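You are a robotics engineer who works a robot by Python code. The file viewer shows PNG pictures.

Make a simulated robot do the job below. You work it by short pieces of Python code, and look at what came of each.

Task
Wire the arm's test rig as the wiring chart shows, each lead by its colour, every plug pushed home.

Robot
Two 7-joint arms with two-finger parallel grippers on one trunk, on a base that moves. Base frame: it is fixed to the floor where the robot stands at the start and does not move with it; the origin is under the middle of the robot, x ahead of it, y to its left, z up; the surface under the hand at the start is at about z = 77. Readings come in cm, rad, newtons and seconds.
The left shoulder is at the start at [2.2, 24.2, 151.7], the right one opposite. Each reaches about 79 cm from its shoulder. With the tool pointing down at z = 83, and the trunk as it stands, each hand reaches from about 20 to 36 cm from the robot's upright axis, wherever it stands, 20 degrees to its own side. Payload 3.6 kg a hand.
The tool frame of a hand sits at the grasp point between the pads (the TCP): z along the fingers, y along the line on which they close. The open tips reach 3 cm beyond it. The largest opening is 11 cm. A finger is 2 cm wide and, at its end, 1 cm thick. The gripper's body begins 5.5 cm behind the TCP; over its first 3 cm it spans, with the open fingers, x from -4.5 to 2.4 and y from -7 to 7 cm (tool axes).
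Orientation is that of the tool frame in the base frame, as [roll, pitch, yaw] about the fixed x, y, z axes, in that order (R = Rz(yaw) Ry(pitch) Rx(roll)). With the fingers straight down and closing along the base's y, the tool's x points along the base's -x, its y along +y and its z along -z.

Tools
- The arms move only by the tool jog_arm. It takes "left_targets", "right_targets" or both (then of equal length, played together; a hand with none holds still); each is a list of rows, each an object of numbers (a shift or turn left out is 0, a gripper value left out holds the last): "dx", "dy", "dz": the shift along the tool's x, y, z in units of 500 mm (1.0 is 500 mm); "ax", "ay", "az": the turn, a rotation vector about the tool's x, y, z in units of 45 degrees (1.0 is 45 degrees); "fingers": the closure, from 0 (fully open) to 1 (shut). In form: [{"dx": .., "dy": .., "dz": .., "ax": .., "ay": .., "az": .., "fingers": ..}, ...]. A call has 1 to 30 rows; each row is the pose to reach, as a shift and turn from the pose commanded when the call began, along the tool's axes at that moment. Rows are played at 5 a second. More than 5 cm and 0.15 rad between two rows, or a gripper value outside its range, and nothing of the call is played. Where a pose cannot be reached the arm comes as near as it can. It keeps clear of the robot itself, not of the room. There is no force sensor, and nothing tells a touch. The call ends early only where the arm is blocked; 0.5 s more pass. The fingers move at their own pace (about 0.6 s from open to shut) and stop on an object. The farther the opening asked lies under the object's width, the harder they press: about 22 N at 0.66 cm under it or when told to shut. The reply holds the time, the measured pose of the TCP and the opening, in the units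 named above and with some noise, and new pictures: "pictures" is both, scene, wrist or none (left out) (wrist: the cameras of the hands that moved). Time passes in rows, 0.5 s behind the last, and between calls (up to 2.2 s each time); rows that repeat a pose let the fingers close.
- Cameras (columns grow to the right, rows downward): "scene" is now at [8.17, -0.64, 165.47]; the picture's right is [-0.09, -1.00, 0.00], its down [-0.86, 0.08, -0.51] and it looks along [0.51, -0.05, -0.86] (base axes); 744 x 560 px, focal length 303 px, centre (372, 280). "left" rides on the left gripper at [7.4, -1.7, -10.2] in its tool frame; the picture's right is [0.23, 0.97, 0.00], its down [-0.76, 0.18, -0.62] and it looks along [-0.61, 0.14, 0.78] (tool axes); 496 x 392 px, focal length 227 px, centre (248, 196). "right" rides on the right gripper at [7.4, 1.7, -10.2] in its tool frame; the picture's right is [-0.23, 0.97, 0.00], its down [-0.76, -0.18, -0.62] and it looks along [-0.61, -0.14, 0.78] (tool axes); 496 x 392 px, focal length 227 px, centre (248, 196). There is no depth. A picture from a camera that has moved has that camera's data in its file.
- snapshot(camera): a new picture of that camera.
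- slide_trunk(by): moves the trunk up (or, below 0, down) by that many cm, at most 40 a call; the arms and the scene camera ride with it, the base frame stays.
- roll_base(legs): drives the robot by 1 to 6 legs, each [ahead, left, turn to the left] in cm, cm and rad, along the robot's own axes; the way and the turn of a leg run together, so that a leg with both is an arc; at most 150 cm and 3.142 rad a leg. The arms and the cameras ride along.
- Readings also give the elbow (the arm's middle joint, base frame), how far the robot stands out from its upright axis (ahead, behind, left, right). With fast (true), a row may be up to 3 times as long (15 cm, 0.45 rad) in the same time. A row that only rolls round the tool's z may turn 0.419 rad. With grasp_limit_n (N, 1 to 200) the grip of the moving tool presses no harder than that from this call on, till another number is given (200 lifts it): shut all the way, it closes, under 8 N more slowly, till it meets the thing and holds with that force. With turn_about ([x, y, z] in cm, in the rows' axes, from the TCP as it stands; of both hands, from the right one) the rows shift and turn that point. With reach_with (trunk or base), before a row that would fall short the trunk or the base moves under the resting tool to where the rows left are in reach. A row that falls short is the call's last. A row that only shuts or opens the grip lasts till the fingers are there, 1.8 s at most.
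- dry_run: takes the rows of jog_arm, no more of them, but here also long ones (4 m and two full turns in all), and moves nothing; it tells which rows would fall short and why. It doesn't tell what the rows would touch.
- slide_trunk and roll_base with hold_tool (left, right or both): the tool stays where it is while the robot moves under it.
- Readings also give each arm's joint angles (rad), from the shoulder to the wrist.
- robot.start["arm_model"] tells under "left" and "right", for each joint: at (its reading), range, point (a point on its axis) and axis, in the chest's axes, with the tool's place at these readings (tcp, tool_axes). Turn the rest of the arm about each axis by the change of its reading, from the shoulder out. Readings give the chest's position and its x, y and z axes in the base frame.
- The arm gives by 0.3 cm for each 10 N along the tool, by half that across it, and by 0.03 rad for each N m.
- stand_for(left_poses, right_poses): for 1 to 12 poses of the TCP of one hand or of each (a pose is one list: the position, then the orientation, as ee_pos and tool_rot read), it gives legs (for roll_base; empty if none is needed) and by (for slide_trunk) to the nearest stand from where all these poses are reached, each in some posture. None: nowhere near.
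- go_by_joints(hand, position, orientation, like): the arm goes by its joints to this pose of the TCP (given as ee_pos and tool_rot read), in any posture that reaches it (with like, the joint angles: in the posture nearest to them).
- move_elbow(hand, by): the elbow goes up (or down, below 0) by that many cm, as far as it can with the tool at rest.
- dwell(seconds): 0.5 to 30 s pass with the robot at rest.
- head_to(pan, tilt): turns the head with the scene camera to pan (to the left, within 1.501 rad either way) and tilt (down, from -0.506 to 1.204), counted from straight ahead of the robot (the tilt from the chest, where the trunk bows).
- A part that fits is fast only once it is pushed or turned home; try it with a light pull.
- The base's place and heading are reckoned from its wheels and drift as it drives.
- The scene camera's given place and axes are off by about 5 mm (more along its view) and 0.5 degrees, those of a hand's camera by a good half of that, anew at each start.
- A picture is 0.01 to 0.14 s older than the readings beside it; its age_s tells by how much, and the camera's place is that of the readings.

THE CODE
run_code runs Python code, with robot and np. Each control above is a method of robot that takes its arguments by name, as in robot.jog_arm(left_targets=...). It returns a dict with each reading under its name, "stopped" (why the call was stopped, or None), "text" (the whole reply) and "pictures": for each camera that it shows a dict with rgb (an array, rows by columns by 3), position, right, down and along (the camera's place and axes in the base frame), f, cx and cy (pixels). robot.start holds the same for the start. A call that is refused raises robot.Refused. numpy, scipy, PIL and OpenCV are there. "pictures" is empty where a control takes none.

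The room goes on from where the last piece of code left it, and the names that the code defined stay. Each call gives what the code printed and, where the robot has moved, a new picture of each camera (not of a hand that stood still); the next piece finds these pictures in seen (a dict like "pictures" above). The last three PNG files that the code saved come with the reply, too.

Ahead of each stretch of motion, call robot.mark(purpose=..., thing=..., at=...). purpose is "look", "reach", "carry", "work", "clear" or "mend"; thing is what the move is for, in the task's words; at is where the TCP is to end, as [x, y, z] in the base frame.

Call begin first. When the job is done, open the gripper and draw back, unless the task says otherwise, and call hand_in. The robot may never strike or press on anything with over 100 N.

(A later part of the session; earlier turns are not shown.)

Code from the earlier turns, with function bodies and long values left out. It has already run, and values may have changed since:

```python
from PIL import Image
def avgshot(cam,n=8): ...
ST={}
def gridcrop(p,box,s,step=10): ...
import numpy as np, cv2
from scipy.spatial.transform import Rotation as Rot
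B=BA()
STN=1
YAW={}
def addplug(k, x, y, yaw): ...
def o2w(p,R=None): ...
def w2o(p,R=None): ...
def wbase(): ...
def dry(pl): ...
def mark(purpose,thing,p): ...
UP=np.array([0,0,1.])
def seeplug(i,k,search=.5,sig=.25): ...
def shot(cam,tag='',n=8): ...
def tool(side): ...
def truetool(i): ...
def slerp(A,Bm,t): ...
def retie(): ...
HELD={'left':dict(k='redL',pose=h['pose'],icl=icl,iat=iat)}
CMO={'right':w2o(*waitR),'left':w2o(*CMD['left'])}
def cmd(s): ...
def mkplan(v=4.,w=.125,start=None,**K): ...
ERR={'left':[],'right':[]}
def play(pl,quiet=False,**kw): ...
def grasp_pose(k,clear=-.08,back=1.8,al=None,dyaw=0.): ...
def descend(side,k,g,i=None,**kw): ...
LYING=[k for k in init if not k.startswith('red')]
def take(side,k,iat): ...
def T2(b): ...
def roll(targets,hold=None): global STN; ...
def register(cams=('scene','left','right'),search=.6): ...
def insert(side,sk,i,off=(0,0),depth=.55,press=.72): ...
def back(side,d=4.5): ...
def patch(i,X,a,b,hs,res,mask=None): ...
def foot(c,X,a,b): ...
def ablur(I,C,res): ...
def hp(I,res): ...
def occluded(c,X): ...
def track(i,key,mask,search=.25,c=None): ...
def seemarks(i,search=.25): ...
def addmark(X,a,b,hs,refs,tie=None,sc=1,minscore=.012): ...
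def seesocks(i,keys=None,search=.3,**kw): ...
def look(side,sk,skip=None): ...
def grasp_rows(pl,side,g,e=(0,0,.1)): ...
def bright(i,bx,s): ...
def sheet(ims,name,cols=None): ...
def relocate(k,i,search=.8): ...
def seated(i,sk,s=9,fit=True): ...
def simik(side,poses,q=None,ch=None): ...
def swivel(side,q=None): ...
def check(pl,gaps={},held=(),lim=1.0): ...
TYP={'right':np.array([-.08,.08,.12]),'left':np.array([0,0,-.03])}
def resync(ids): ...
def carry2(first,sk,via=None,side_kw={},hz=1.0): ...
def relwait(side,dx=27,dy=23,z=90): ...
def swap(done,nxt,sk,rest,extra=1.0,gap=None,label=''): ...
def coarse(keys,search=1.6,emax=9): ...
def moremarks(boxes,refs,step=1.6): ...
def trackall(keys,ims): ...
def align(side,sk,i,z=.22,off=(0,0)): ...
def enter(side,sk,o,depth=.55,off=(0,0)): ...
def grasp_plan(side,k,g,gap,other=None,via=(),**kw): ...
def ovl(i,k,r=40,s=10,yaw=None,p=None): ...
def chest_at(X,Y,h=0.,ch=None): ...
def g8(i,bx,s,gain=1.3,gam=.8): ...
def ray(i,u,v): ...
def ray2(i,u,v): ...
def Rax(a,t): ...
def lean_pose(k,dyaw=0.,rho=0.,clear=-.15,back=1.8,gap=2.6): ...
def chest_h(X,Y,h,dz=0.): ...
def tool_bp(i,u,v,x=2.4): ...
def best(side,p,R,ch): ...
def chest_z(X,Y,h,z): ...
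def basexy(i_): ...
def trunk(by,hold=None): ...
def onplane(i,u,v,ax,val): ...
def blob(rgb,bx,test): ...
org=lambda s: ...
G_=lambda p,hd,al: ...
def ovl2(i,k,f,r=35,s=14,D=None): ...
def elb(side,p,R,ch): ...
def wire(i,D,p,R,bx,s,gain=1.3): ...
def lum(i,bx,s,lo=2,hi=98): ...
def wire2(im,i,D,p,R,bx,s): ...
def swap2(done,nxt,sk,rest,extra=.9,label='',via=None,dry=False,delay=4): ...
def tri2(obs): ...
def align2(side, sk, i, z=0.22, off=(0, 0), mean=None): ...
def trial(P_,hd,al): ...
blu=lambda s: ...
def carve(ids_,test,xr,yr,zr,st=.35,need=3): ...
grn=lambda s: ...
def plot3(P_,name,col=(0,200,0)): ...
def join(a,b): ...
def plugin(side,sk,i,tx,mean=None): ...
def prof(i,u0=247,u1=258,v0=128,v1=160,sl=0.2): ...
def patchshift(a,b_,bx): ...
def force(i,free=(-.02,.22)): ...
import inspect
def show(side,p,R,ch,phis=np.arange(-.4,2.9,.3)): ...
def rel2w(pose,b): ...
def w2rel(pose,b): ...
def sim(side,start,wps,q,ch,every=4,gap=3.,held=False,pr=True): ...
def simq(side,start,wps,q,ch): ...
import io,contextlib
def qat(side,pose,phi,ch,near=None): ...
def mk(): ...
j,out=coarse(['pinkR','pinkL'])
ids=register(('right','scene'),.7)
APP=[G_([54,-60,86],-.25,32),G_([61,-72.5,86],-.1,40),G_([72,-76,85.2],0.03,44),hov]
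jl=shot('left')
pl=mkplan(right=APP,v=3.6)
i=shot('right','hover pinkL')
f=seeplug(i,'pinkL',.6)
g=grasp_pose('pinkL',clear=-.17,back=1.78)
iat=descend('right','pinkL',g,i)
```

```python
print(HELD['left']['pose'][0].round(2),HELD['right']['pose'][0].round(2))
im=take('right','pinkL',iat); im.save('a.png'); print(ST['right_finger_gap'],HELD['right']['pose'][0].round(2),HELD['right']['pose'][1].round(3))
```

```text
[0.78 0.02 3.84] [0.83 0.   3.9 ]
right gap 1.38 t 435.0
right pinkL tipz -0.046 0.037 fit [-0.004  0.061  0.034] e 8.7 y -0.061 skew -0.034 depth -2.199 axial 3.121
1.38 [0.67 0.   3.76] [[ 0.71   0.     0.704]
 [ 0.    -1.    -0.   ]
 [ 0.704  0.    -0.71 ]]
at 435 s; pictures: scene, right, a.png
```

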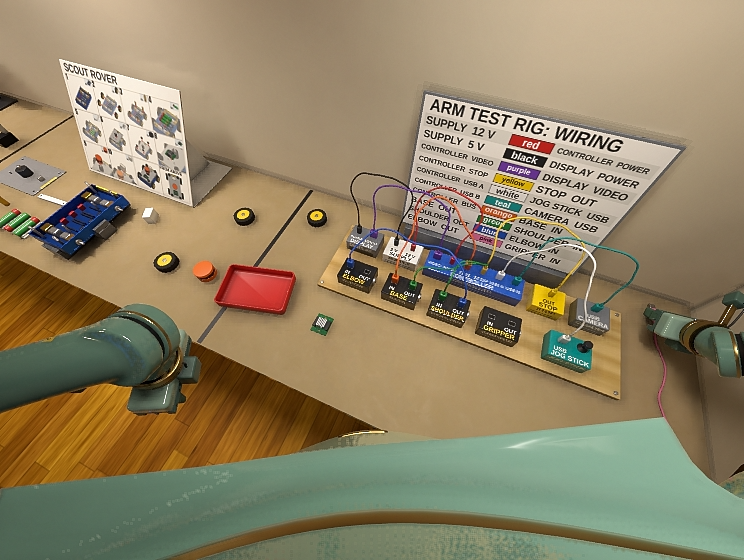

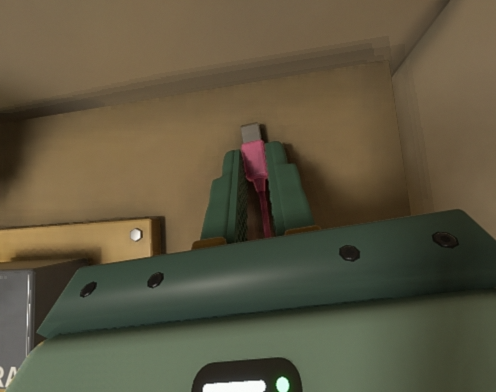

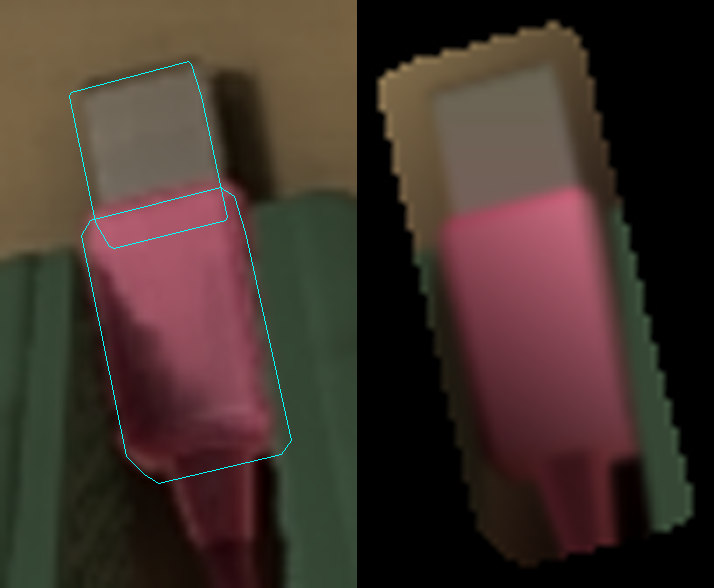

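```python
c=cmd('right'); b1=wbase(); chu=chest_z(*b1,151.8)
for end,hd,al in (([70,-73,98],-.2,42),([71,-73,95],-.25,42)):
    L1=[(c[0]+[-.4,0,3],c[1]),G_([77,-75.3,90],-.03,45),G_(end,hd,al)]
    print('lift'); q2=sim('right',c,L1,None,None,2,1.4,True)
    up=(L1[-1][0]+22*UP,L1[-1][1]); q3=simik('right',[up]*2,q2,chu)[-1]; print('up',q3[0].round(2),q3[1].round(0))
    b2=np.array([12.5,-26.5,0.]); q4=q3[0]
    for t in np.linspace(0,1,11): 
        r_=simik('right',[up]*2,q4,chest_z(*(b1+(b2-b1)*t),151.8))[-1]; q4=r_[0]
        if round(t*10)%2==0: print('  roll',q4.round(2),r_[1].round(0))
    ch2=chest_z(*b2,151.8)
    CAR=[G_([61,-68,124],-.35,34),G_([52,-58,127],-.6,27),G_([46,-42,127],-1.1,20),G_([44,-20,125],-np.pi/2,17)]
    print('carry'); q5=sim('right',up,CAR,q4,ch2,3)
```

```text
lift
   0 [ 80. -76.  81.] q [ 0.38  1.26 -1.38  0.99 -1.49 -0.29  0.37] elb [ 51. -74. 118.] wr [ 67. -78.  94.] m 0.96
   2 [ 78. -76.  87.] q [ 0.33  1.5  -1.33  1.4  -0.7  -0.36 -0.32] elb [ 50. -77. 125.] wr [ 65. -76. 100.] m 1.06
   4 [ 74. -74.  93.] q [ 0.37  1.74 -1.37  1.78 -0.2  -0.55 -0.58] elb [ 48. -79. 132.] wr [ 61. -73. 107.] m 0.73
   6 [ 71. -73.  97.] q [ 0.35  1.91 -1.35  2.05  0.03 -0.7  -0.61] elb [ 47. -78. 137.] wr [ 58. -71. 111.] m 0.46
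   7 [ 70. -73.  98.] q [ 0.34  1.93 -1.35  2.08  0.05 -0.72 -0.6 ] elb [ 47. -78. 138.] wr [ 58. -70. 112.] m 0.43
   clear {('fing', 'table'): (0.83, 0), ('plug', 'table'): (0.79, 0)} elbYmin -78.5
up [ 0.27  1.88 -1.28  2.04  0.17 -0.72 -0.72] [ 45. -79. 159.]
  roll [ 0.27  1.88 -1.28  2.04  0.17 -0.72 -0.72] [ 45. -79. 159.]
  roll [ 0.2   1.76 -1.03  1.94  0.4  -0.69 -1.06] [ 41. -81. 156.]
  roll [ 0.19  1.58 -0.8   1.82  0.68 -0.74 -1.49] [ 36. -81. 150.]
  roll [ 0.33  1.34 -0.71  1.68  0.87 -0.87 -1.86] [ 32. -80. 144.]
  roll [ 0.52  1.12 -0.72  1.52  0.95 -0.96 -2.11] [ 30. -78. 140.]
  roll [ 0.7   0.92 -0.76  1.33  0.98 -0.99 -2.31] [ 29. -74. 137.]
carry
   0 [ 69. -73. 120.] q [ 0.68  0.94 -0.76  1.38  0.98 -1.04 -2.25] elb [ 29. -75. 138.] wr [ 57. -70. 135.] m 0.75
   3 [ 61. -67. 124.] q [ 0.61  1.08 -0.74  1.85  1.12 -1.51 -1.7 ] elb [ 25. -77. 140.] wr [ 51. -64. 140.] m 0.67
   6 [ 54. -59. 126.] q [ 0.67  1.02 -0.82  2.17  1.42 -2.12 -0.98] elb [ 27. -76. 139.] wr [ 46. -54. 143.] m 0.34
   9 [ 49. -49. 127.] q [ 1.    0.78 -1.21  2.24  1.98 -2.65  0.1 ] elb [ 35. -71. 140.] wr [ 44. -43. 144.] m 0.21
   12 [ 46. -38. 127.] q [ 1.27  0.44 -1.53  2.09  2.21 -2.56  0.68] elb [ 42. -61. 143.] wr [ 43. -32. 145.] m 0.31
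   15 [ 45. -27. 126.] q [ 1.31  0.07 -1.59  1.77  2.25 -2.44  0.92] elb [ 44. -50. 144.] wr [ 44. -21. 144.] m 0.42
   18 [ 44. -20. 125.] q [ 1.3  -0.14 -1.58  1.51  2.23 -2.39  0.99] elb [ 44. -43. 144.] wr [ 44. -14. 143.] m 0.26
   18 [ 44. -20. 125.] q [ 1.3  -0.14 -1.58  1.51  2.23 -2.39  0.99] elb [ 44. -43. 144.] wr [ 44. -14. 143.] m 0.26
   clear {} elbYmin -77.3
lift
   0 [ 80. -76.  81.] q [ 0.38  1.26 -1.38  0.99 -1.49 -0.29  0.37] elb [ 51. -74. 118.] wr [ 67. -78.  94.] m 0.96
   2 [ 78. -76.  87.] q [ 0.34  1.52 -1.34  1.42 -0.66 -0.37 -0.34] elb [ 50. -77. 125.] wr [ 65. -76. 101.] m 1.05
   4 [ 73. -74.  93.] q [ 0.38  1.74 -1.38  1.84 -0.05 -0.64 -0.63] elb [ 48. -79. 132.] wr [ 61. -72. 107.] m 0.67
   6 [ 71. -73.  95.] q [ 0.37  1.81 -1.37  2.    0.12 -0.77 -0.63] elb [ 48. -79. 134.] wr [ 59. -70. 109.] m 0.51
   6 [ 71. -73.  95.] q [ 0.37  1.81 -1.37  2.    0.12 -0.77 -0.63] elb [ 48. -79. 134.] wr [ 59. -70. 109.] m 0.51
   clear {('fing', 'table'): (0.88, 0), ('plug', 'table'): (0.84, 0)} elbYmin -78.6
up [ 0.33  1.77 -1.32  1.96  0.23 -0.77 -0.75] [ 46. -80. 155.]
  roll [ 0.33  1.77 -1.32  1.96  0.23 -0.77 -0.75] [ 46. -80. 155.]
  roll [ 0.34  1.64 -1.15  1.85  0.44 -0.75 -1.09] [ 42. -81. 152.]
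  roll [ 0.42  1.48 -1.04  1.73  0.64 -0.78 -1.45] [ 37. -81. 147.]
  roll [ 0.55  1.29 -1.    1.59  0.78 -0.83 -1.74] [ 34. -79. 143.]
  roll [ 0.7   1.1  -1.01  1.41  0.87 -0.86 -1.97] [ 32. -77. 140.]
  roll [ 0.83  0.9  -1.04  1.21  0.93 -0.85 -2.18] [ 31. -74. 139.]
carry
   0 [ 70. -73. 118.] q [ 0.82  0.93 -1.04  1.27  0.94 -0.9  -2.13] elb [ 30. -74. 139.] wr [ 58. -69. 132.] m 0.87
   3 [ 62. -68. 123.] q [ 0.79  1.13 -1.01  1.78  1.09 -1.35 -1.7 ] elb [ 26. -78. 142.] wr [ 52. -65. 139.] m 0.74
   6 [ 54. -60. 126.] q [ 0.85  1.11 -1.04  2.15  1.37 -1.92 -1.04] elb [ 27. -77. 142.] wr [ 46. -56. 143.] m 0.37
   9 [ 49. -50. 127.] q [ 1.07  0.83 -1.29  2.25  1.88 -2.5  -0.04] elb [ 35. -72. 142.] wr [ 44. -44. 144.] m 0.27
   12 [ 46. -39. 127.] q [ 1.32  0.46 -1.57  2.1   2.17 -2.48  0.61] elb [ 43. -62. 145.] wr [ 43. -33. 145.] m 0.39
   15 [ 45. -27. 126.] q [ 1.35  0.08 -1.62  1.78  2.23 -2.37  0.87] elb [ 45. -50. 145.] wr [ 44. -21. 144.] m 0.48
   18 [ 44. -20. 125.] q [ 1.34 -0.14 -1.62  1.51  2.23 -2.32  0.95] elb [ 44. -43. 145.] wr [ 44. -14. 143.] m 0.26
   18 [ 44. -20. 125.] q [ 1.34 -0.14 -1.62  1.51  2.23 -2.32  0.95] elb [ 44. -43. 145.] wr [ 44. -14. 143.] m 0.26
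   clear {} elbYmin -78.2
at 435 s; pictures: none, as the robot has not moved
```

```python
L1=[(c[0]+[-.4,0,3],c[1]),G_([77,-75.3,90],-.03,45),G_([70.5,-72.5,96.5],-.25,42)]
with contextlib.redirect_stdout(io.StringIO()): q2=sim('right',c,L1,None,None,2,1.4,True)
up=(L1[-1][0]+22*UP,L1[-1][1]); q3=simik('right',[up]*2,q2,chu)[-1]
for legs in ([[12.5,-23.5,0]],[[17,-26,.4],[12.5,-25,0]]):
    q4=q3[0]; bb=b1; ys=[]
    for L_ in legs:
        for t in np.linspace(0,1,11):
            r_=simik('right',[up]*2,q4,chest_z(*(bb+(np.array(L_)-bb)*t),151.8))[-1]; q4=r_[0]; ys.append(r_[1][1])
        bb=np.array(L_)
    print(legs,round(min(ys),1),q4.round(2))
pl=mkplan(right=L1,v=3.2); print(check(pl,held=('right',)))
mark('carry','pink lead',[44,-18,125]); play(pl)
```

```text
[[12.5, -23.5, 0]] -80.1 [ 0.79  0.93 -0.93  1.21  1.   -0.87 -2.29]
[[17, -26, 0.4], [12.5, -25, 0]] -79.6 [ 0.76  0.91 -0.88  1.25  0.95 -0.92 -2.24]
  right clear {('fing', 'table'): (0.65, 0), ('plug', 'table'): (0.61, 0)} span 0.2-2.2
  hands apart 66.7
9 rows: every row is in reach
   right elbow end [ 47. -78. 136.] Y range -79.0 -74.0 zmin 118.0 margin 0.46 phi 2.46
ELBOW NEAR WALL
False
right at [ 70.44 -72.52  96.4 ] err [-0.06 -0.02 -0.1 ] [ 0.004  0.002 -0.   ] gap 1.38 q [ 0.34  1.86 -1.33  2.05  0.13 -0.77 -0.62] elb [ 47. -78. 136.] t 437.2
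at 437 s; pictures: scene, right
```

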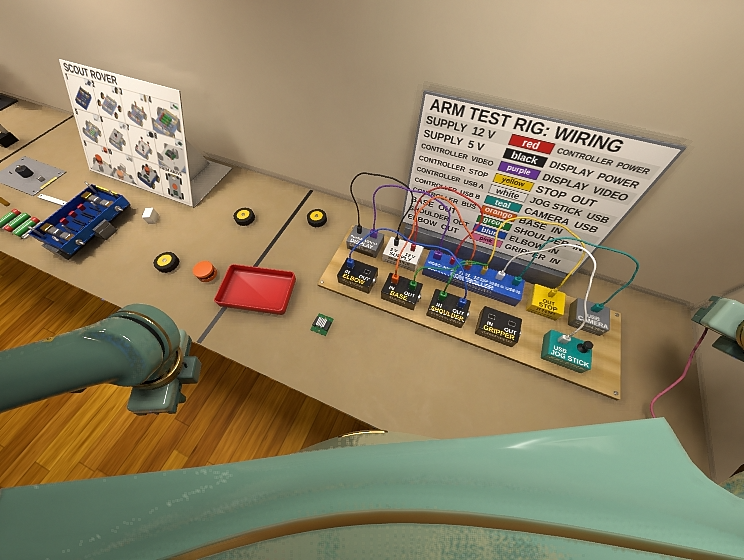

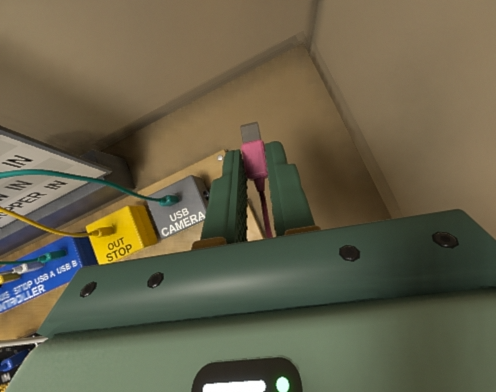

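```python
r=trunk(22)
print(o2w(ST['right_elbow']).round(1))
```

```text
right [ 70.51 -72.71 118.39] err [ 0.01 -0.21  0.06] [ 0.004 -0.    -0.001] [ 0.07  1.85 -1.1   2.01  0.19 -0.77 -0.62]
left [ 26.98   7.22 114.01] err [ 0.12 -0.02  0.12] [ 0.002  0.002 -0.001] [ 0.71  1.1  -1.37  2.28  1.48 -2.01  0.31]
dz 21.83 [ 18.7 -31.5 151.6] 440.4
[ 47.  -78.5 157.8]
at 441 s; pictures: scene, right, left
```

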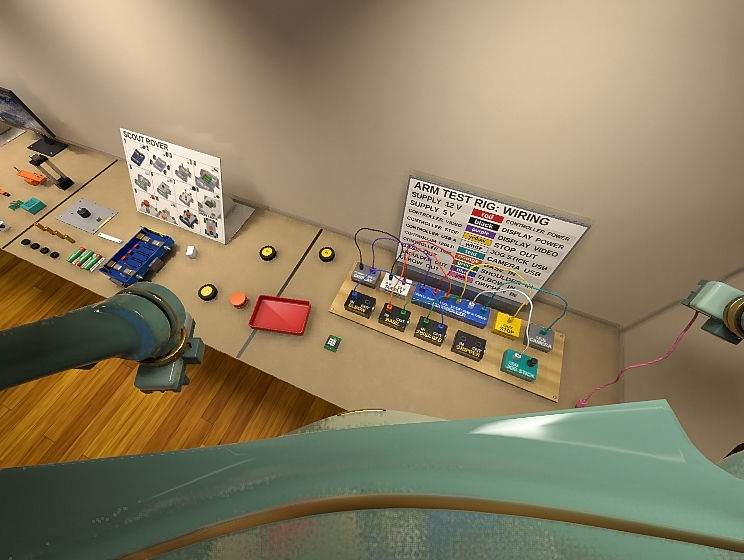

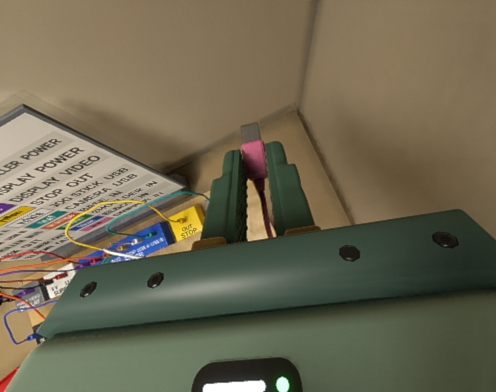

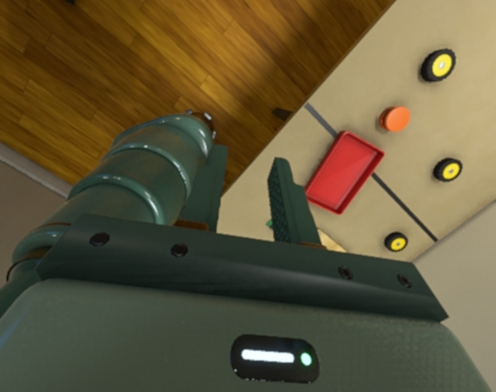

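```python
j=shot('scene'); print(onplane(j,581,404,77.7) if True else '')
up=cmd('right'); b1=wbase()
for legs in ([[12.5,-23.5,0]],[[17.5,-25.5,.42],[12.5,-25,0]],[[18,-24,.42],[12.5,-24.5,0]]):
    q4=np.array(ST['right_joint angles']); bb=b1; ys=[]
    for L_ in legs:
        for t in np.linspace(0,1,11):
            r_=simik('right',[up]*2,q4,chest_at(*(bb+(np.array(L_)-bb)*t)))[-1]; q4=r_[0]; ys.append(r_[1][1])
        bb=np.array(L_)
    print(legs,np.round(ys[::2],1),q4.round(2))
```

```text
Traceback (most recent call last):
  File "code250", line 1, in <module>
    j=shot('scene'); print(onplane(j,581,404,77.7) if True else '')
                           ~~~~~~~^^^^^^^^^^^^^^^^
TypeError: onplane() missing 1 required positional argument: 'val'
at 441 s; pictures: none, as the robot has not moved
```

```python
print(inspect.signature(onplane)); print(onplane(j,581,404,2,77.7))
up=cmd('right'); b1=wbase()
for legs in ([[12.5,-23.5,0]],[[17.5,-25.5,.42],[12.5,-25,0]],[[18,-24,.42],[12.5,-24.5,0]]):
    q4=np.array(ST['right_joint angles']); bb=b1; ys=[]
    for L_ in legs:
        for t in np.linspace(0,1,11):
            r_=simik('right',[up]*2,q4,chest_at(*(bb+(np.array(L_)-bb)*t)))[-1]; q4=r_[0]; ys.append(r_[1][1])
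        bb=np.array(L_)
    print(legs,np.round(ys[::2],1),q4.round(2))
```

```text
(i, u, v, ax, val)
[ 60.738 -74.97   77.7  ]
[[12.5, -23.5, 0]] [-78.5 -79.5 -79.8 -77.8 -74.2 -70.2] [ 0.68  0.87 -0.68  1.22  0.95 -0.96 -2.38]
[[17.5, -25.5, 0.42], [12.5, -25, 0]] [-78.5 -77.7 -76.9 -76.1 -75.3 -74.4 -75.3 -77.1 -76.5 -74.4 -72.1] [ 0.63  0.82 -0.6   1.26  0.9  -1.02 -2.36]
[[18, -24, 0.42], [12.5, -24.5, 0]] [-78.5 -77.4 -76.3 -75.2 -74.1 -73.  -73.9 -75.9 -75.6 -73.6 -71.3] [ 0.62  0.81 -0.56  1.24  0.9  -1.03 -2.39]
at 441 s; pictures: none, as the robot has not moved
```

```python
r=roll([(17.5,-25.5,.42),(12.5,-25,0.)],hold='right')
print(tool('right')[0].round(2),cmd('right')[0].round(2),np.round(ST['right_joint angles'],2),o2w(ST['right_elbow']).round(1))
ids=register(('scene',),.9)
```

```text
legs [[1.44, 5.96, -0.07], [-4.82, 1.54, -0.42]] base [ 12.041 -25.241  -0.007] t 446.4
[ 70.34 -73.11 118.41] [ 70.5  -72.5  118.33] [ 0.66  0.85 -0.66  1.25  0.92 -1.   -2.33] [ 29.4 -71.6 135.6]
st [-0.765 -0.594  0.173] [0.196 0.245 0.003] base [ 11.983 -25.243  -0.006] [(287, 3, np.float64(0.08))]
at 446 s; pictures: scene, right, left
```

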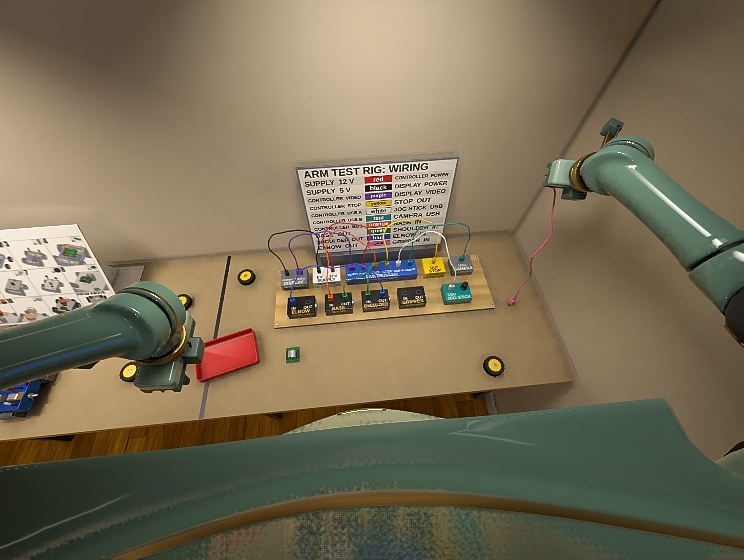

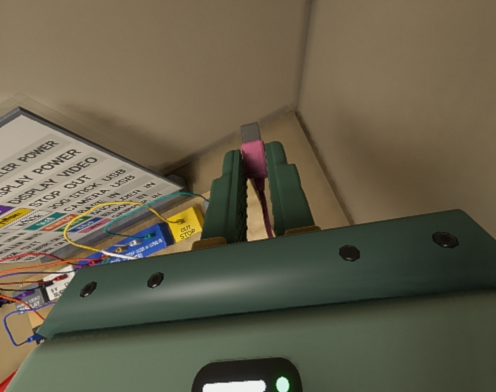

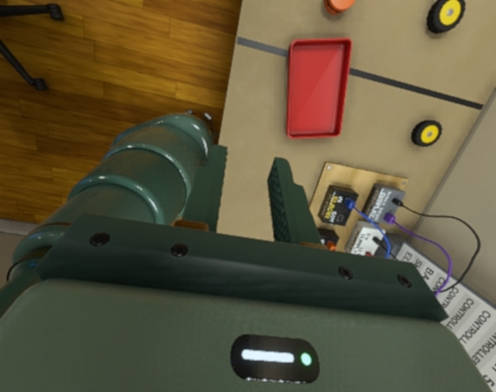

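```python
CMO['right']=w2o(tool('right')[0]-TYP['right']*[1,1,0],cmd('right')[1])
CMO['left']=w2o(tool('left')[0],cmd('left')[1])
CAR=[G_([63,-72,124.5],-.3,36),G_([53,-63,127],-.6,28),G_([46.5,-43,127],-1.1,20),G_([44,-19,125],-np.pi/2,17)]
q5=sim('right',cmd('right'),CAR,None,None,3)
pl=mkplan(right=CAR,v=3.4); print(check(pl,held=('right',))); P=np.array([p for p,R in pl['right']['poses']]); print(np.linalg.norm(np.diff(P,axis=0),axis=1).round(1))
```

```text
0 [ 70. -73. 119.] q [ 0.64  0.88 -0.66  1.3   0.94 -1.03 -2.3 ] elb [ 29. -72. 136.] wr [ 57. -70. 133.] m 0.70
   3 [ 62. -70. 125.] q [ 0.54  1.11 -0.6   1.77  1.14 -1.43 -1.87] elb [ 24. -77. 140.] wr [ 51. -67. 140.] m 0.74
   6 [ 54. -63. 127.] q [ 0.57  1.1  -0.67  2.14  1.39 -2.01 -1.11] elb [ 25. -76. 140.] wr [ 46. -57. 143.] m 0.37
   9 [ 49. -52. 127.] q [ 0.87  0.87 -1.03  2.25  1.9  -2.62 -0.1 ] elb [ 32. -72. 139.] wr [ 44. -46. 144.] m 0.24
   12 [ 47. -41. 127.] q [ 1.23  0.56 -1.45  2.16  2.2  -2.62  0.59] elb [ 41. -64. 142.] wr [ 44. -35. 145.] m 0.24
   15 [ 45. -30. 126.] q [ 1.31  0.2  -1.57  1.9   2.26 -2.5   0.88] elb [ 44. -53. 144.] wr [ 44. -24. 144.] m 0.37
   18 [ 44. -20. 125.] q [ 1.3  -0.11 -1.58  1.56  2.25 -2.42  1.01] elb [ 44. -43. 143.] wr [ 44. -14. 143.] m 0.29
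   19 [ 44. -19. 125.] q [ 1.3  -0.14 -1.58  1.53  2.24 -2.42  1.01] elb [ 44. -42. 143.] wr [ 44. -13. 143.] m 0.26
   clear {} elbYmin -77.0
  right clear {} span 1.3-1.9
  hands apart 5.9
23 rows: every row is in reach
   right elbow end [ 44. -42. 143.] Y range -77.0 -42.0 zmin 136.0 margin 0.19 phi 1.37
ELBOW NEAR WALL
False
[2.4 3.3 3.2 3.2 3.3 3.3 3.3 3.3 3.3 3.3 3.3 3.3 3.3 3.3 3.3 3.3 3.3 3.3 3.3 3.3 2.  0.7]
at 446 s; pictures: scene
```

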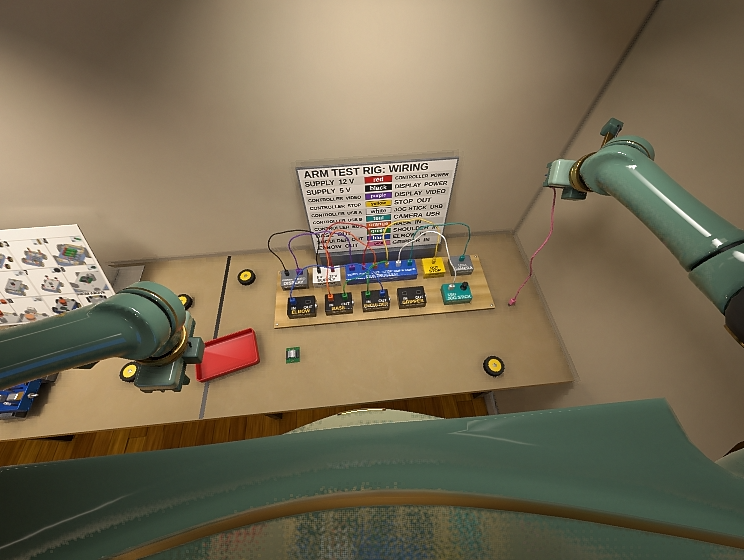

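```python
def soften(pl,side,n,ramp=6):
    P=[pl[side]['c']]+pl[side]['poses']; d=np.r_[0,np.cumsum([max(np.linalg.norm(a[0]-b[0])/4,Rot.from_matrix(a[1]@b[1].T).magnitude()/.125) for a,b in zip(P[:-1],P[1:])])]
    v=np.minimum(1,np.minimum(np.arange(n)+.5,n-np.arange(n)-.5)/ramp); s=np.cumsum(v)/v.sum()*d[-1]; out=[]
    for x in s:
        k=min(np.searchsorted(d,x),len(d)-1); t=(x-d[k-1])/max(d[k]-d[k-1],1e-9); out.append((P[k-1][0]+(P[k][0]-P[k-1][0])*t,slerp(P[k-1][1],P[k][1],min(t,1))))
    return {side:dict(c=P[0],poses=out,gaps=[pl[side]['gaps'][-1]]*n)}
pl2=soften(mkplan(right=CAR,v=1.5),'right',26); P=np.array([p for p,R in pl2['right']['poses']]); print(np.linalg.norm(np.diff(P,axis=0),axis=1).round(1),pl2['right']['gaps'][:2]); print(dry(pl2)['text'])
play(pl2)
```

```text
[0.8 1.4 2.  2.5 3.1 3.4 3.4 3.4 3.4 3.4 3.4 3.4 3.4 3.4 3.4 3.4 3.4 3.4 3.4 3.1 2.5 2.  1.4 0.8 0.3] [None, None]
26 rows: every row is in reach
every row is in reach
right at [ 44.3  -18.59 125.41] err [0.3  0.41 0.41] [ 0.009 -0.005 -0.001] gap 1.38 q [ 1.38 -0.14 -1.65  1.52  2.22 -2.27  0.92] elb [ 44. -42. 146.] t 452.2
at 452 s; pictures: scene, right
```

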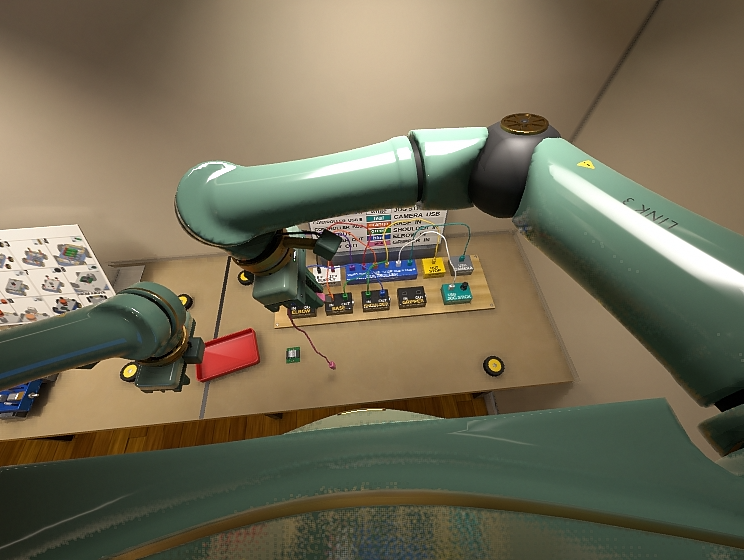

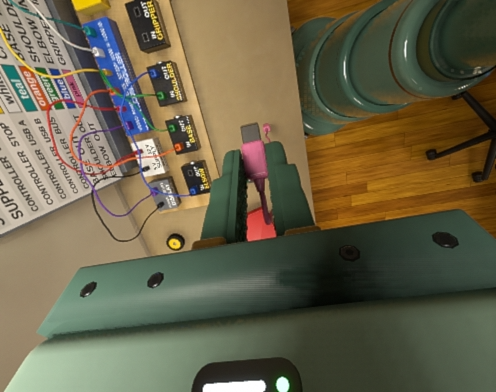

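```python
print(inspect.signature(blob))
js=[B.addim(avgshot(c_,1),c_,STN,'hang') for c_ in ('scene','right','left','scene','right')]
sheet([gridcrop(B.cam(js[0])['rgb'].astype(np.uint8),(280,290,360,380),6,10),gridcrop(B.cam(js[3])['rgb'].astype(np.uint8),(280,290,360,380),6,10),gridcrop(B.cam(js[1])['rgb'].astype(np.uint8),(240,105,300,175),8,10),gridcrop(B.cam(js[4])['rgb'].astype(np.uint8),(240,105,300,175),8,10)],'a.png')
Image.fromarray(B.cam(js[2])['rgb'].astype(np.uint8)).save('b.png'); print(ST['time'])
```

```text
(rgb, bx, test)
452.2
at 455 s; pictures: a.png, b.png
```

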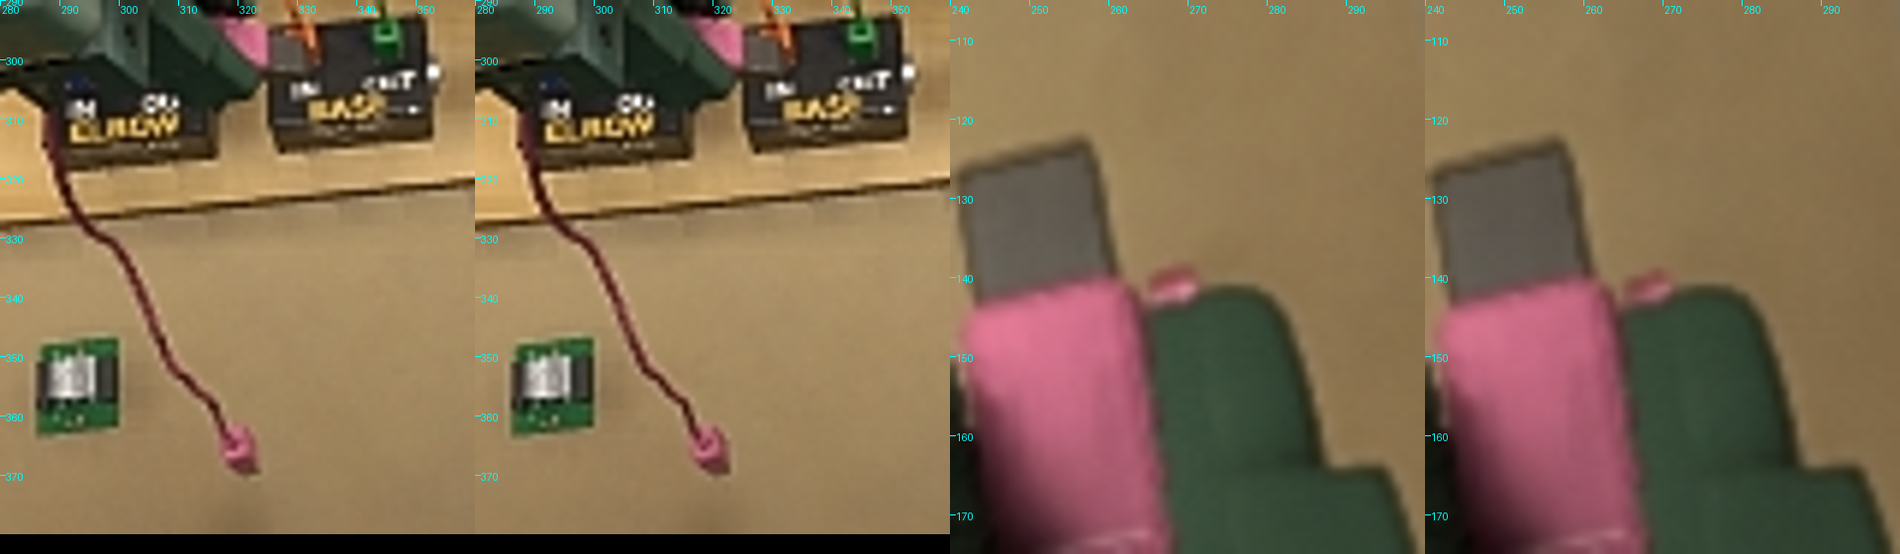

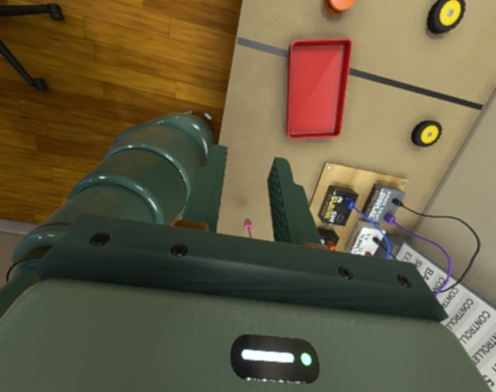

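```python
def pinkblob(j,bx):
    rgb=B.cam(j)['rgb'].astype(float)[bx[1]:bx[3],bx[0]:bx[2]]; m=((rgb[...,0]>rgb[...,1]*1.45)&(rgb[...,2]>rgb[...,1]*1.02)&(rgb[...,0]>120)).astype(np.float32)
    s=cv2.GaussianBlur(m,(0,0),2.); v,u=np.unravel_index(s.argmax(),s.shape); yy,xx=np.mgrid[:m.shape[0],:m.shape[1]]; w=m*(np.hypot(xx-u,yy-v)<6)
    return (xx*w).sum()/w.sum()+bx[0]+.5,(yy*w).sum()/w.sum()+bx[1]+.5
a=pinkblob(js[0],(300,345,350,390)); b=pinkblob(js[2],(225,205,285,240)); print(a,b,tri2([(js[0],*a),(js[2],*b)]))
js=[B.addim(avgshot(c_,1),c_,STN,'hang') for c_ in ('scene','left')]
a=pinkblob(js[0],(300,345,350,390)); b=pinkblob(js[1],(225,205,285,240)); print(a,b,tri2([(js[0],*a),(js[1],*b)]))
sheet([gridcrop(B.cam(js[0])['rgb'].astype(np.uint8),(300,345,350,390),10,10),gridcrop(B.cam(js[1])['rgb'].astype(np.uint8),(225,200,275,245),10,10)],'a.png')
```

```text
(np.float64(319.9736842105263), np.float64(364.8157894736842)) (np.float64(248.06410256410257), np.float64(226.06410256410257)) (array([ 43.9, -14.3,  85.4]), [0.12, 0.12])
(np.float64(318.86842105263156), np.float64(365.07894736842104)) (np.float64(248.5), np.float64(225.0681818181818)) (array([ 43.9, -14. ,  85.5]), [0.08, 0.08])
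at 456 s; pictures: a.png
```

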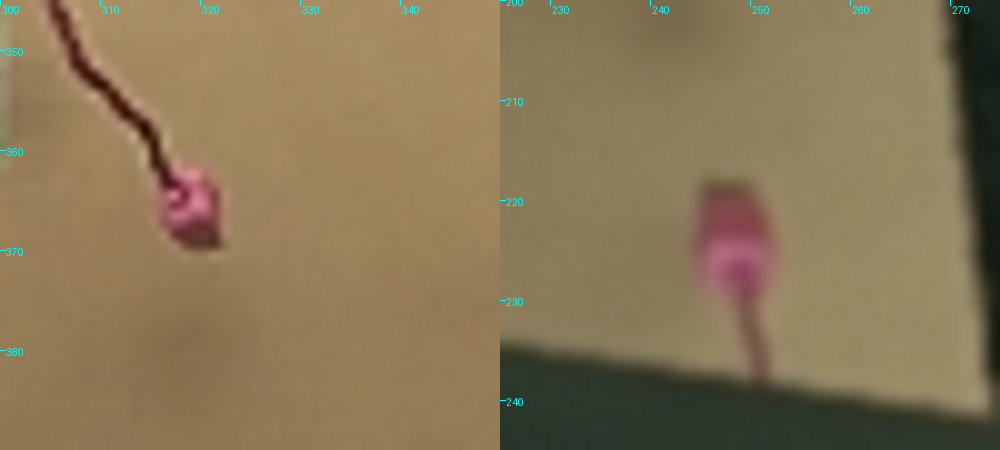

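```python
LAY=[G_([44,-19-d,z],-np.pi/2,al) for d,z,al in((0,119.4,17),(6,116.2,20),(13,111.2,25),(21,103.8,32),(31,92,40))]
q6=sim('right',cmd('right'),LAY,None,None,3)
pa=mkplan(right=LAY[:1],v=1.3); pb=mkplan(right=LAY[1:],start={'right':LAY[0]},v=2.6); pl=join(pa,pb); print(check(pl,held=('right',)),len(pl['right']['poses']))
mark('carry','pink lead',LAY[-1][0]); play(pl)
j=shot('scene'); gridcrop(B.cam(j)['rgb'].astype(np.uint8),(280,320,460,400),7,10).save('a.png')
```

```text
0 [ 44. -19. 124.] q [ 1.35 -0.14 -1.66  1.52  2.19 -2.26  0.91] elb [ 44. -42. 145.] wr [ 44. -13. 142.] m 0.27
   3 [ 44. -25. 116.] q [ 1.17  0.01 -1.73  1.58  1.97 -2.22  0.84] elb [ 43. -47. 139.] wr [ 44. -18. 134.] m 0.41
   6 [ 44. -34. 109.] q [ 1.04  0.2  -1.8   1.6   1.77 -2.19  0.74] elb [ 41. -53. 135.] wr [ 44. -26. 126.] m 0.60
   9 [ 44. -43. 101.] q [ 0.88  0.29 -1.84  1.41  1.48 -2.04  0.52] elb [ 37. -56. 132.] wr [ 44. -32. 116.] m 0.69
   12 [ 44. -49.  93.] q [ 0.75  0.26 -1.88  1.04  1.24 -1.76  0.26] elb [ 34. -55. 128.] wr [ 44. -37. 107.] m 0.66
   13 [ 44. -50.  92.] q [ 0.73  0.25 -1.89  1.    1.22 -1.73  0.24] elb [ 34. -54. 128.] wr [ 44. -38. 107.] m 0.65
   clear {} elbYmin -55.7
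  right clear {} span 0.1-2.0
  hands apart 4.3
26 rows: every row is in reach
   right elbow end [ 34. -54. 128.] Y range -56.0 -42.0 zmin 128.0 margin 0.26 phi 1.59
True 26
right at [ 44.31 -49.42  92.18] err [0.31 0.58 0.18] [ 0.007 -0.    -0.007] gap 1.38 q [ 0.74  0.24 -1.89  1.02  1.24 -1.75  0.25] elb [ 34. -54. 128.] t 461.9
at 462 s; pictures: scene, right, a.png
```

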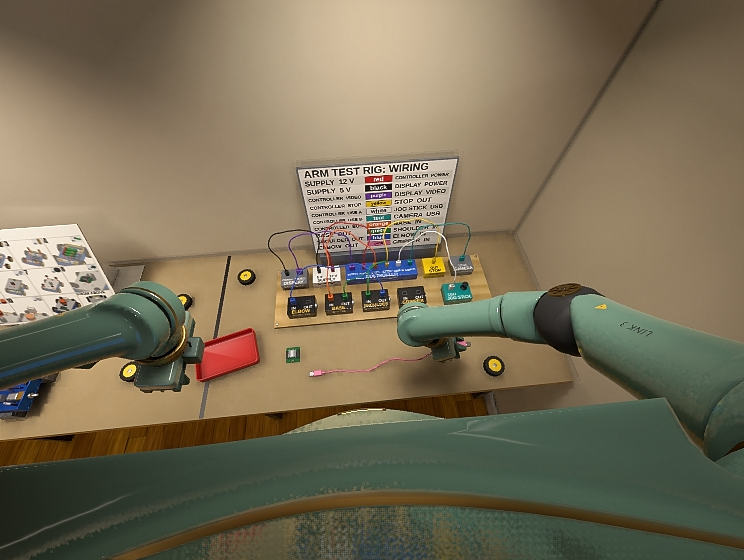

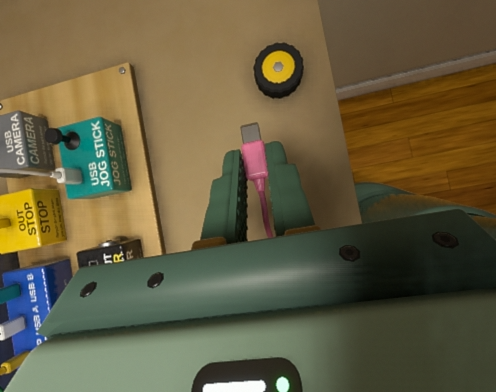

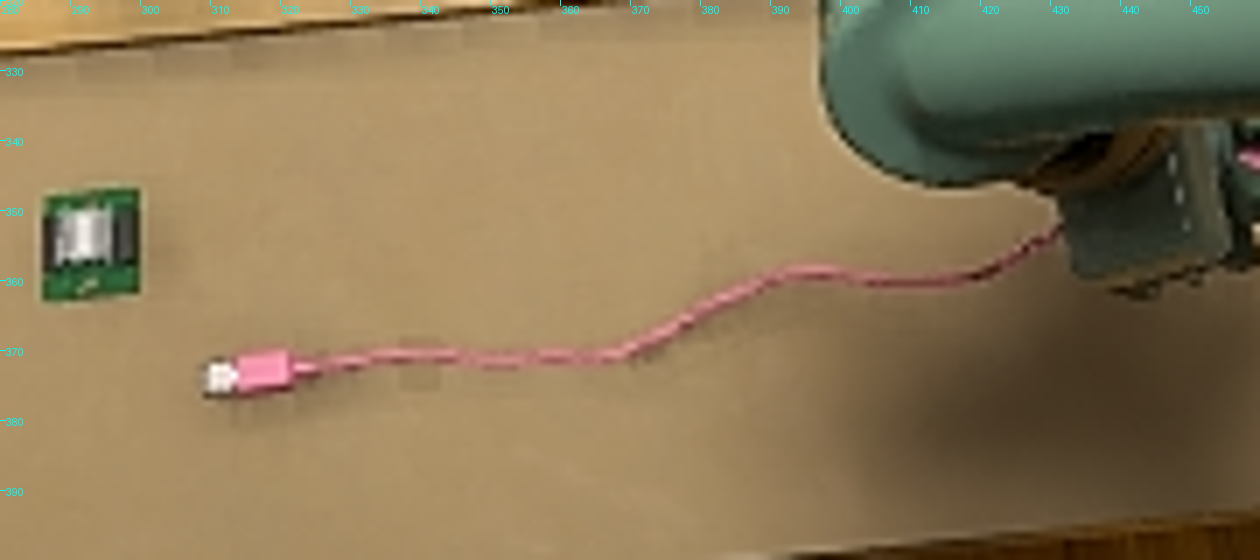

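```python
p1=onplane(j,313.5,373.3,2,78.2); p2=onplane(j,321.5,372.5,2,78.2); print(p1,p2)
mark('reach','pink lead',[p1[0],p1[1]-3.2,79.7])
r=trunk(-(ST['chest position'][2]-129.79),hold='right')
ids=register(('left','right','scene'),.6)
```

```text
[ 43.857 -11.404  78.2  ] [ 43.854 -13.669  78.2  ]
right [ 44.29 -49.35  92.2 ] err [0.29 0.65 0.2 ] [ 0.007 -0.001 -0.007] [ 1.28  0.55 -1.96  1.97  1.96 -2.41  0.94]
left [38.05  4.86 92.24] err [ 0.02  0.06 -0.16] [0.002 0.    0.001] [ 0.72  1.13 -1.36  2.35  1.45 -2.02  0.35]
dz -21.72 [ 14.5 -25.2 129.9] 465.5
st [-0.776 -0.607  0.173] [0.073 0.09  0.001] base [ 11.974 -25.258  -0.007] [(296, 5, np.float64(0.07)), (297, 33, np.float64(0.04)), (298, 1, np.float64(0.01))]
at 466 s; pictures: scene, left
```

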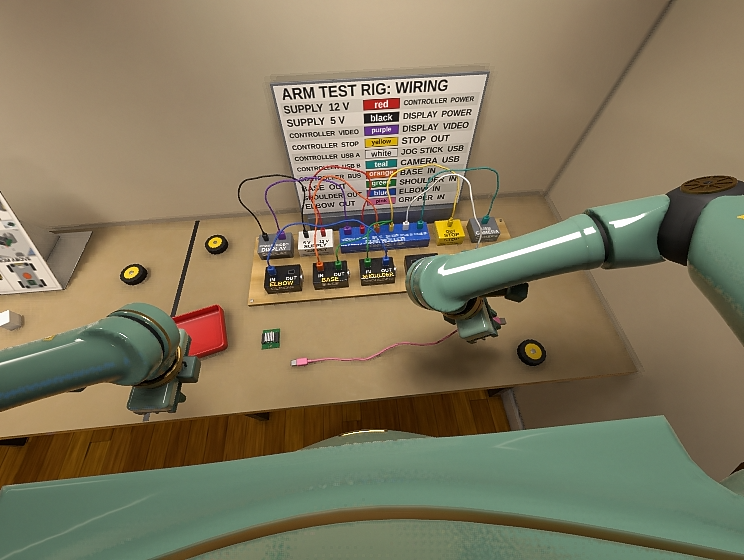

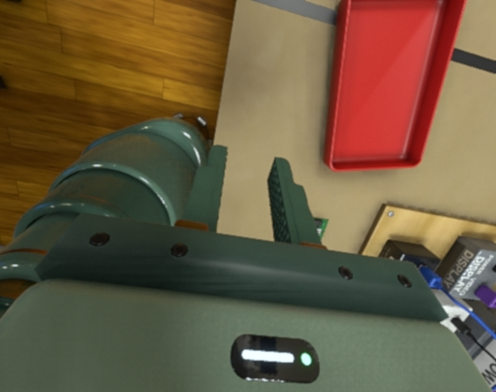

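```python
print([ (truetool(k)[0]-cmd(s)[0]).round(2) for s,k in zip(('left','right'),ids)], np.mean(ERR['right'][-12:-4],0).round(2))
resync(ids[:2])
if 'pinkR' in LYING: LYING.remove('pinkR')
addplug('pinkR2',p1[0],p1[1],np.pi/2); retie(); LYING.append('pinkR2')
f=seeplug(ids[2],'pinkR2',.6); B.solve(it=3,cov=False,verbose=False); YAW['pinkR2']=f['x'][2]; print(B['pinkR2'].round(2))
ovl(ids[2],'pinkR2',20,14).save('a.png')
g=grasp_pose('pinkR2',clear=-.17,back=1.8); hov=(g[0]+[0,-1,3.5],g[1]); print(g[0].round(2))
W=[G_([42,-8,88],np.pi/2,32),hov]
q=sim('left',cmd('left'),W+[g],None,None,2)
pl=mkplan(left=W+[g]); print(check(pl))
```

```text
[array([ 0.03,  0.1 , -0.16]), array([0.28, 0.62, 0.2 ])] [-0.08  0.09  0.2   0.01 -0.    0.  ]
298 pinkR2 fit-pred [-0.02 -0.15] yaw 1.58 e 5.0
[ 43.83 -12.7   77.64]
[ 43.85 -14.77  79.66]
   0 [38.  4. 92.] q [ 0.73  1.08 -1.37  2.33  1.47 -2.08  0.41] elb [ 28.  25. 117.] wr [ 38.  -1. 110.] m 0.19
   2 [40. -2. 90.] q [ 0.83  0.75 -1.51  2.14  1.68 -2.44  0.79] elb [ 34.  18. 112.] wr [ 40. -10. 107.] m 0.37
   4 [42. -9. 87.] q [ 0.93  0.39 -1.69  1.81  1.89 -2.62  1.05] elb [ 39.   8. 110.] wr [ 42. -20. 103.] m 0.24
   6 [ 44. -15.  83.] q [ 0.88  0.05 -1.75  1.3   1.9  -2.67  1.02] elb [ 39.  -3. 108.] wr [ 44. -29.  96.] m 0.19
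   8 [ 44. -15.  80.] q [ 0.76  0.03 -1.66  1.17  1.64 -2.58  0.84] elb [ 36.  -3. 106.] wr [ 44. -28.  93.] m 0.29
   8 [ 44. -15.  80.] q [ 0.76  0.03 -1.66  1.17  1.64 -2.58  0.84] elb [ 36.  -3. 106.] wr [ 44. -28.  93.] m 0.29
   clear {('fing', 'table'): (-0.2, 8)} elbYmin -3.2
  left clear {('fing', 'table'): (-0.2, 8)} span 0.1-1.9
  hands apart 2.3
9 rows: every row is in reach
   left elbow end [ 36.  -3. 106.] Y range -3.0 25.0 zmin 106.0 margin 0.19 phi 1.14
True
at 466 s; pictures: scene, a.png
```

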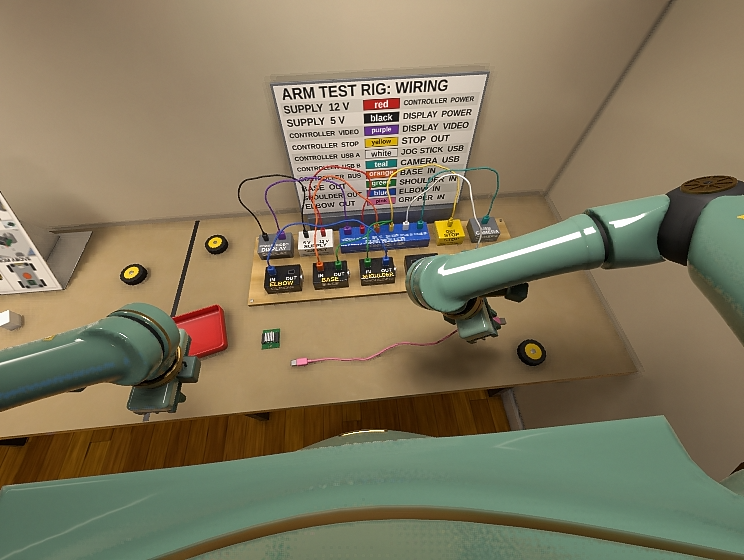

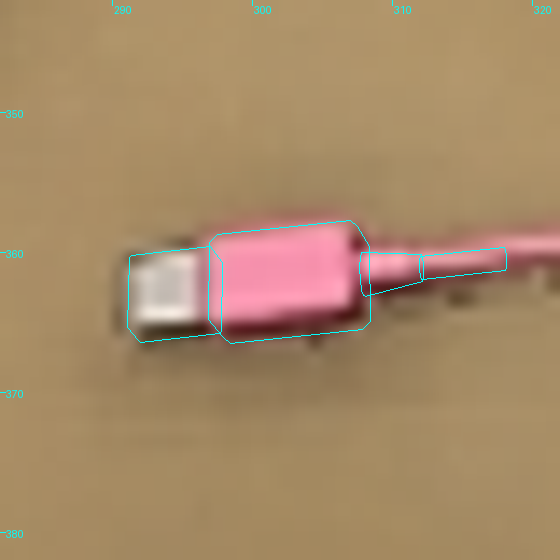

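```python
c=cmd('right'); RW=G_(c[0]+[0,-.9,.4],-np.pi/2,27)
hov=(g[0]+[0,-.5,3.2],g[1]); W=[G_([42,-7,87],np.pi/2,32),hov]
pl=mkplan(left=W,right=[RW],v=3.4); print(check(pl,held=('right',)))
mark('reach','pink lead',g[0]); play(pl)
i=shot('left','hover pinkR2'); seesocks(i); f=seeplug(i,'pinkR2',.6); B.solve(it=3,cov=False,verbose=False); YAW['pinkR2']=f['x'][2]
print(B['pinkR2'].round(2),truetool(i)[0].round(2),cmd('left')[0].round(2))
ovl(i,'pinkR2',45,8).save('a.png')
```

```text
left clear {} span 1.3-2.0
  right clear {} span 1.3-2.1
  hands apart 7.3
9 rows: every row is in reach
   left elbow end [ 39.  -3. 108.] Y range -3.0 25.0 zmin 108.0 margin 0.19 phi 1.28
   right elbow end [ 38. -69. 118.] Y range -69.0 -64.0 zmin 118.0 margin 0.44 phi 1.57
True
left at [ 43.7  -15.26  82.73] err [-0.15  0.01 -0.13] [ 0.002  0.001 -0.   ] gap 3.0 q [ 1.    0.02 -1.92  1.31  1.93 -2.46  0.95] elb [ 41.  -3. 110.] t 467.8
right at [ 44.29 -50.37  92.67] err [-0.04  0.02  0.2 ] [ 0.004 -0.003  0.   ] gap 1.38 q [ 1.18  0.75 -1.77  2.1   1.75 -2.24  0.68] elb [ 38. -69. 118.] t 467.8
299 pinkR2 fit-pred [-0.04 -0.37] yaw 1.612 e 6.1
[ 43.81 -12.98  77.64] [ 43.72 -15.19  82.73] [ 43.86 -15.25  82.86]
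at 468 s; pictures: scene, right, left, a.png
```

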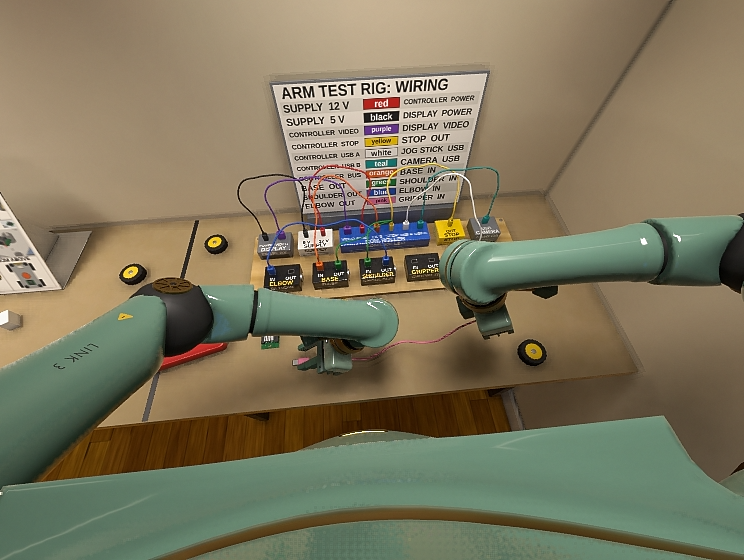

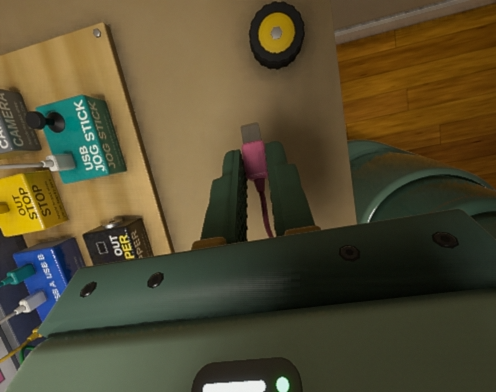

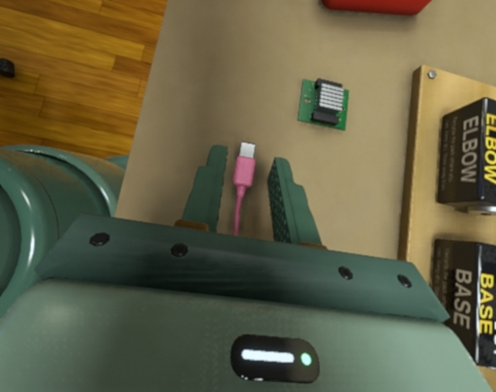

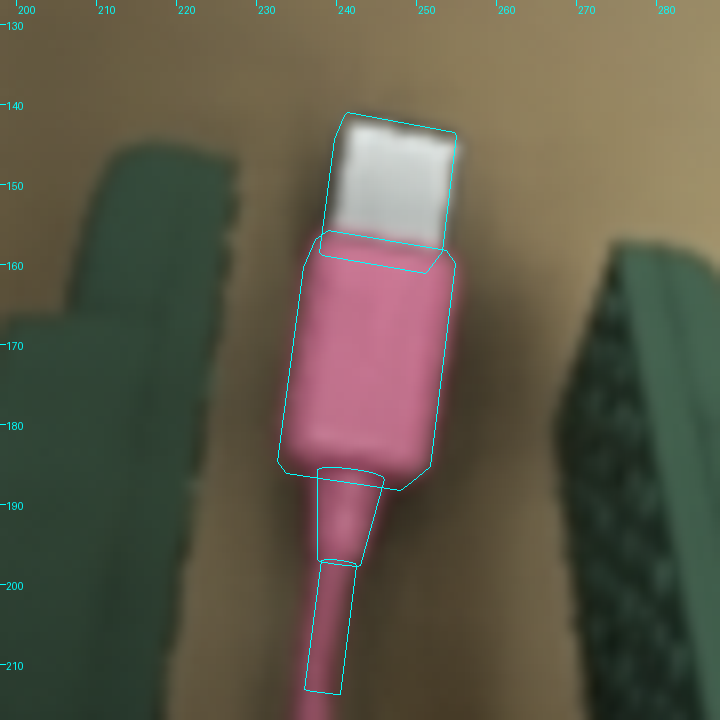

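```python
B.obs.pop((ids[2],'pinkR2')); B.solve(it=3,cov=False,verbose=False); f=seeplug(i,'pinkR2',.3); B.solve(it=3,cov=False,verbose=False); YAW['pinkR2']=f['x'][2]
g=grasp_pose('pinkR2',clear=-.17,back=1.8)
iat=descend('left','pinkR2',g,i); ovl(iat,'pinkR2',45,8).save('a.png'); print(np.round(ST['left_joint angles'],2))
```

```text
299 pinkR2 fit-pred [0. 0.] yaw 1.612 e 6.0
300 pinkR2 fit-pred [ 0.03 -0.05] yaw 1.598 e 5.5
tip over table 0.012 true-cmd [-0.01 -0.05  0.05] plug in tool [ 0.75 -0.07  3.87]
[ 0.91 -0.02 -1.88  1.15  1.78 -2.39  0.83]
at 469 s; pictures: scene, left, a.png
```

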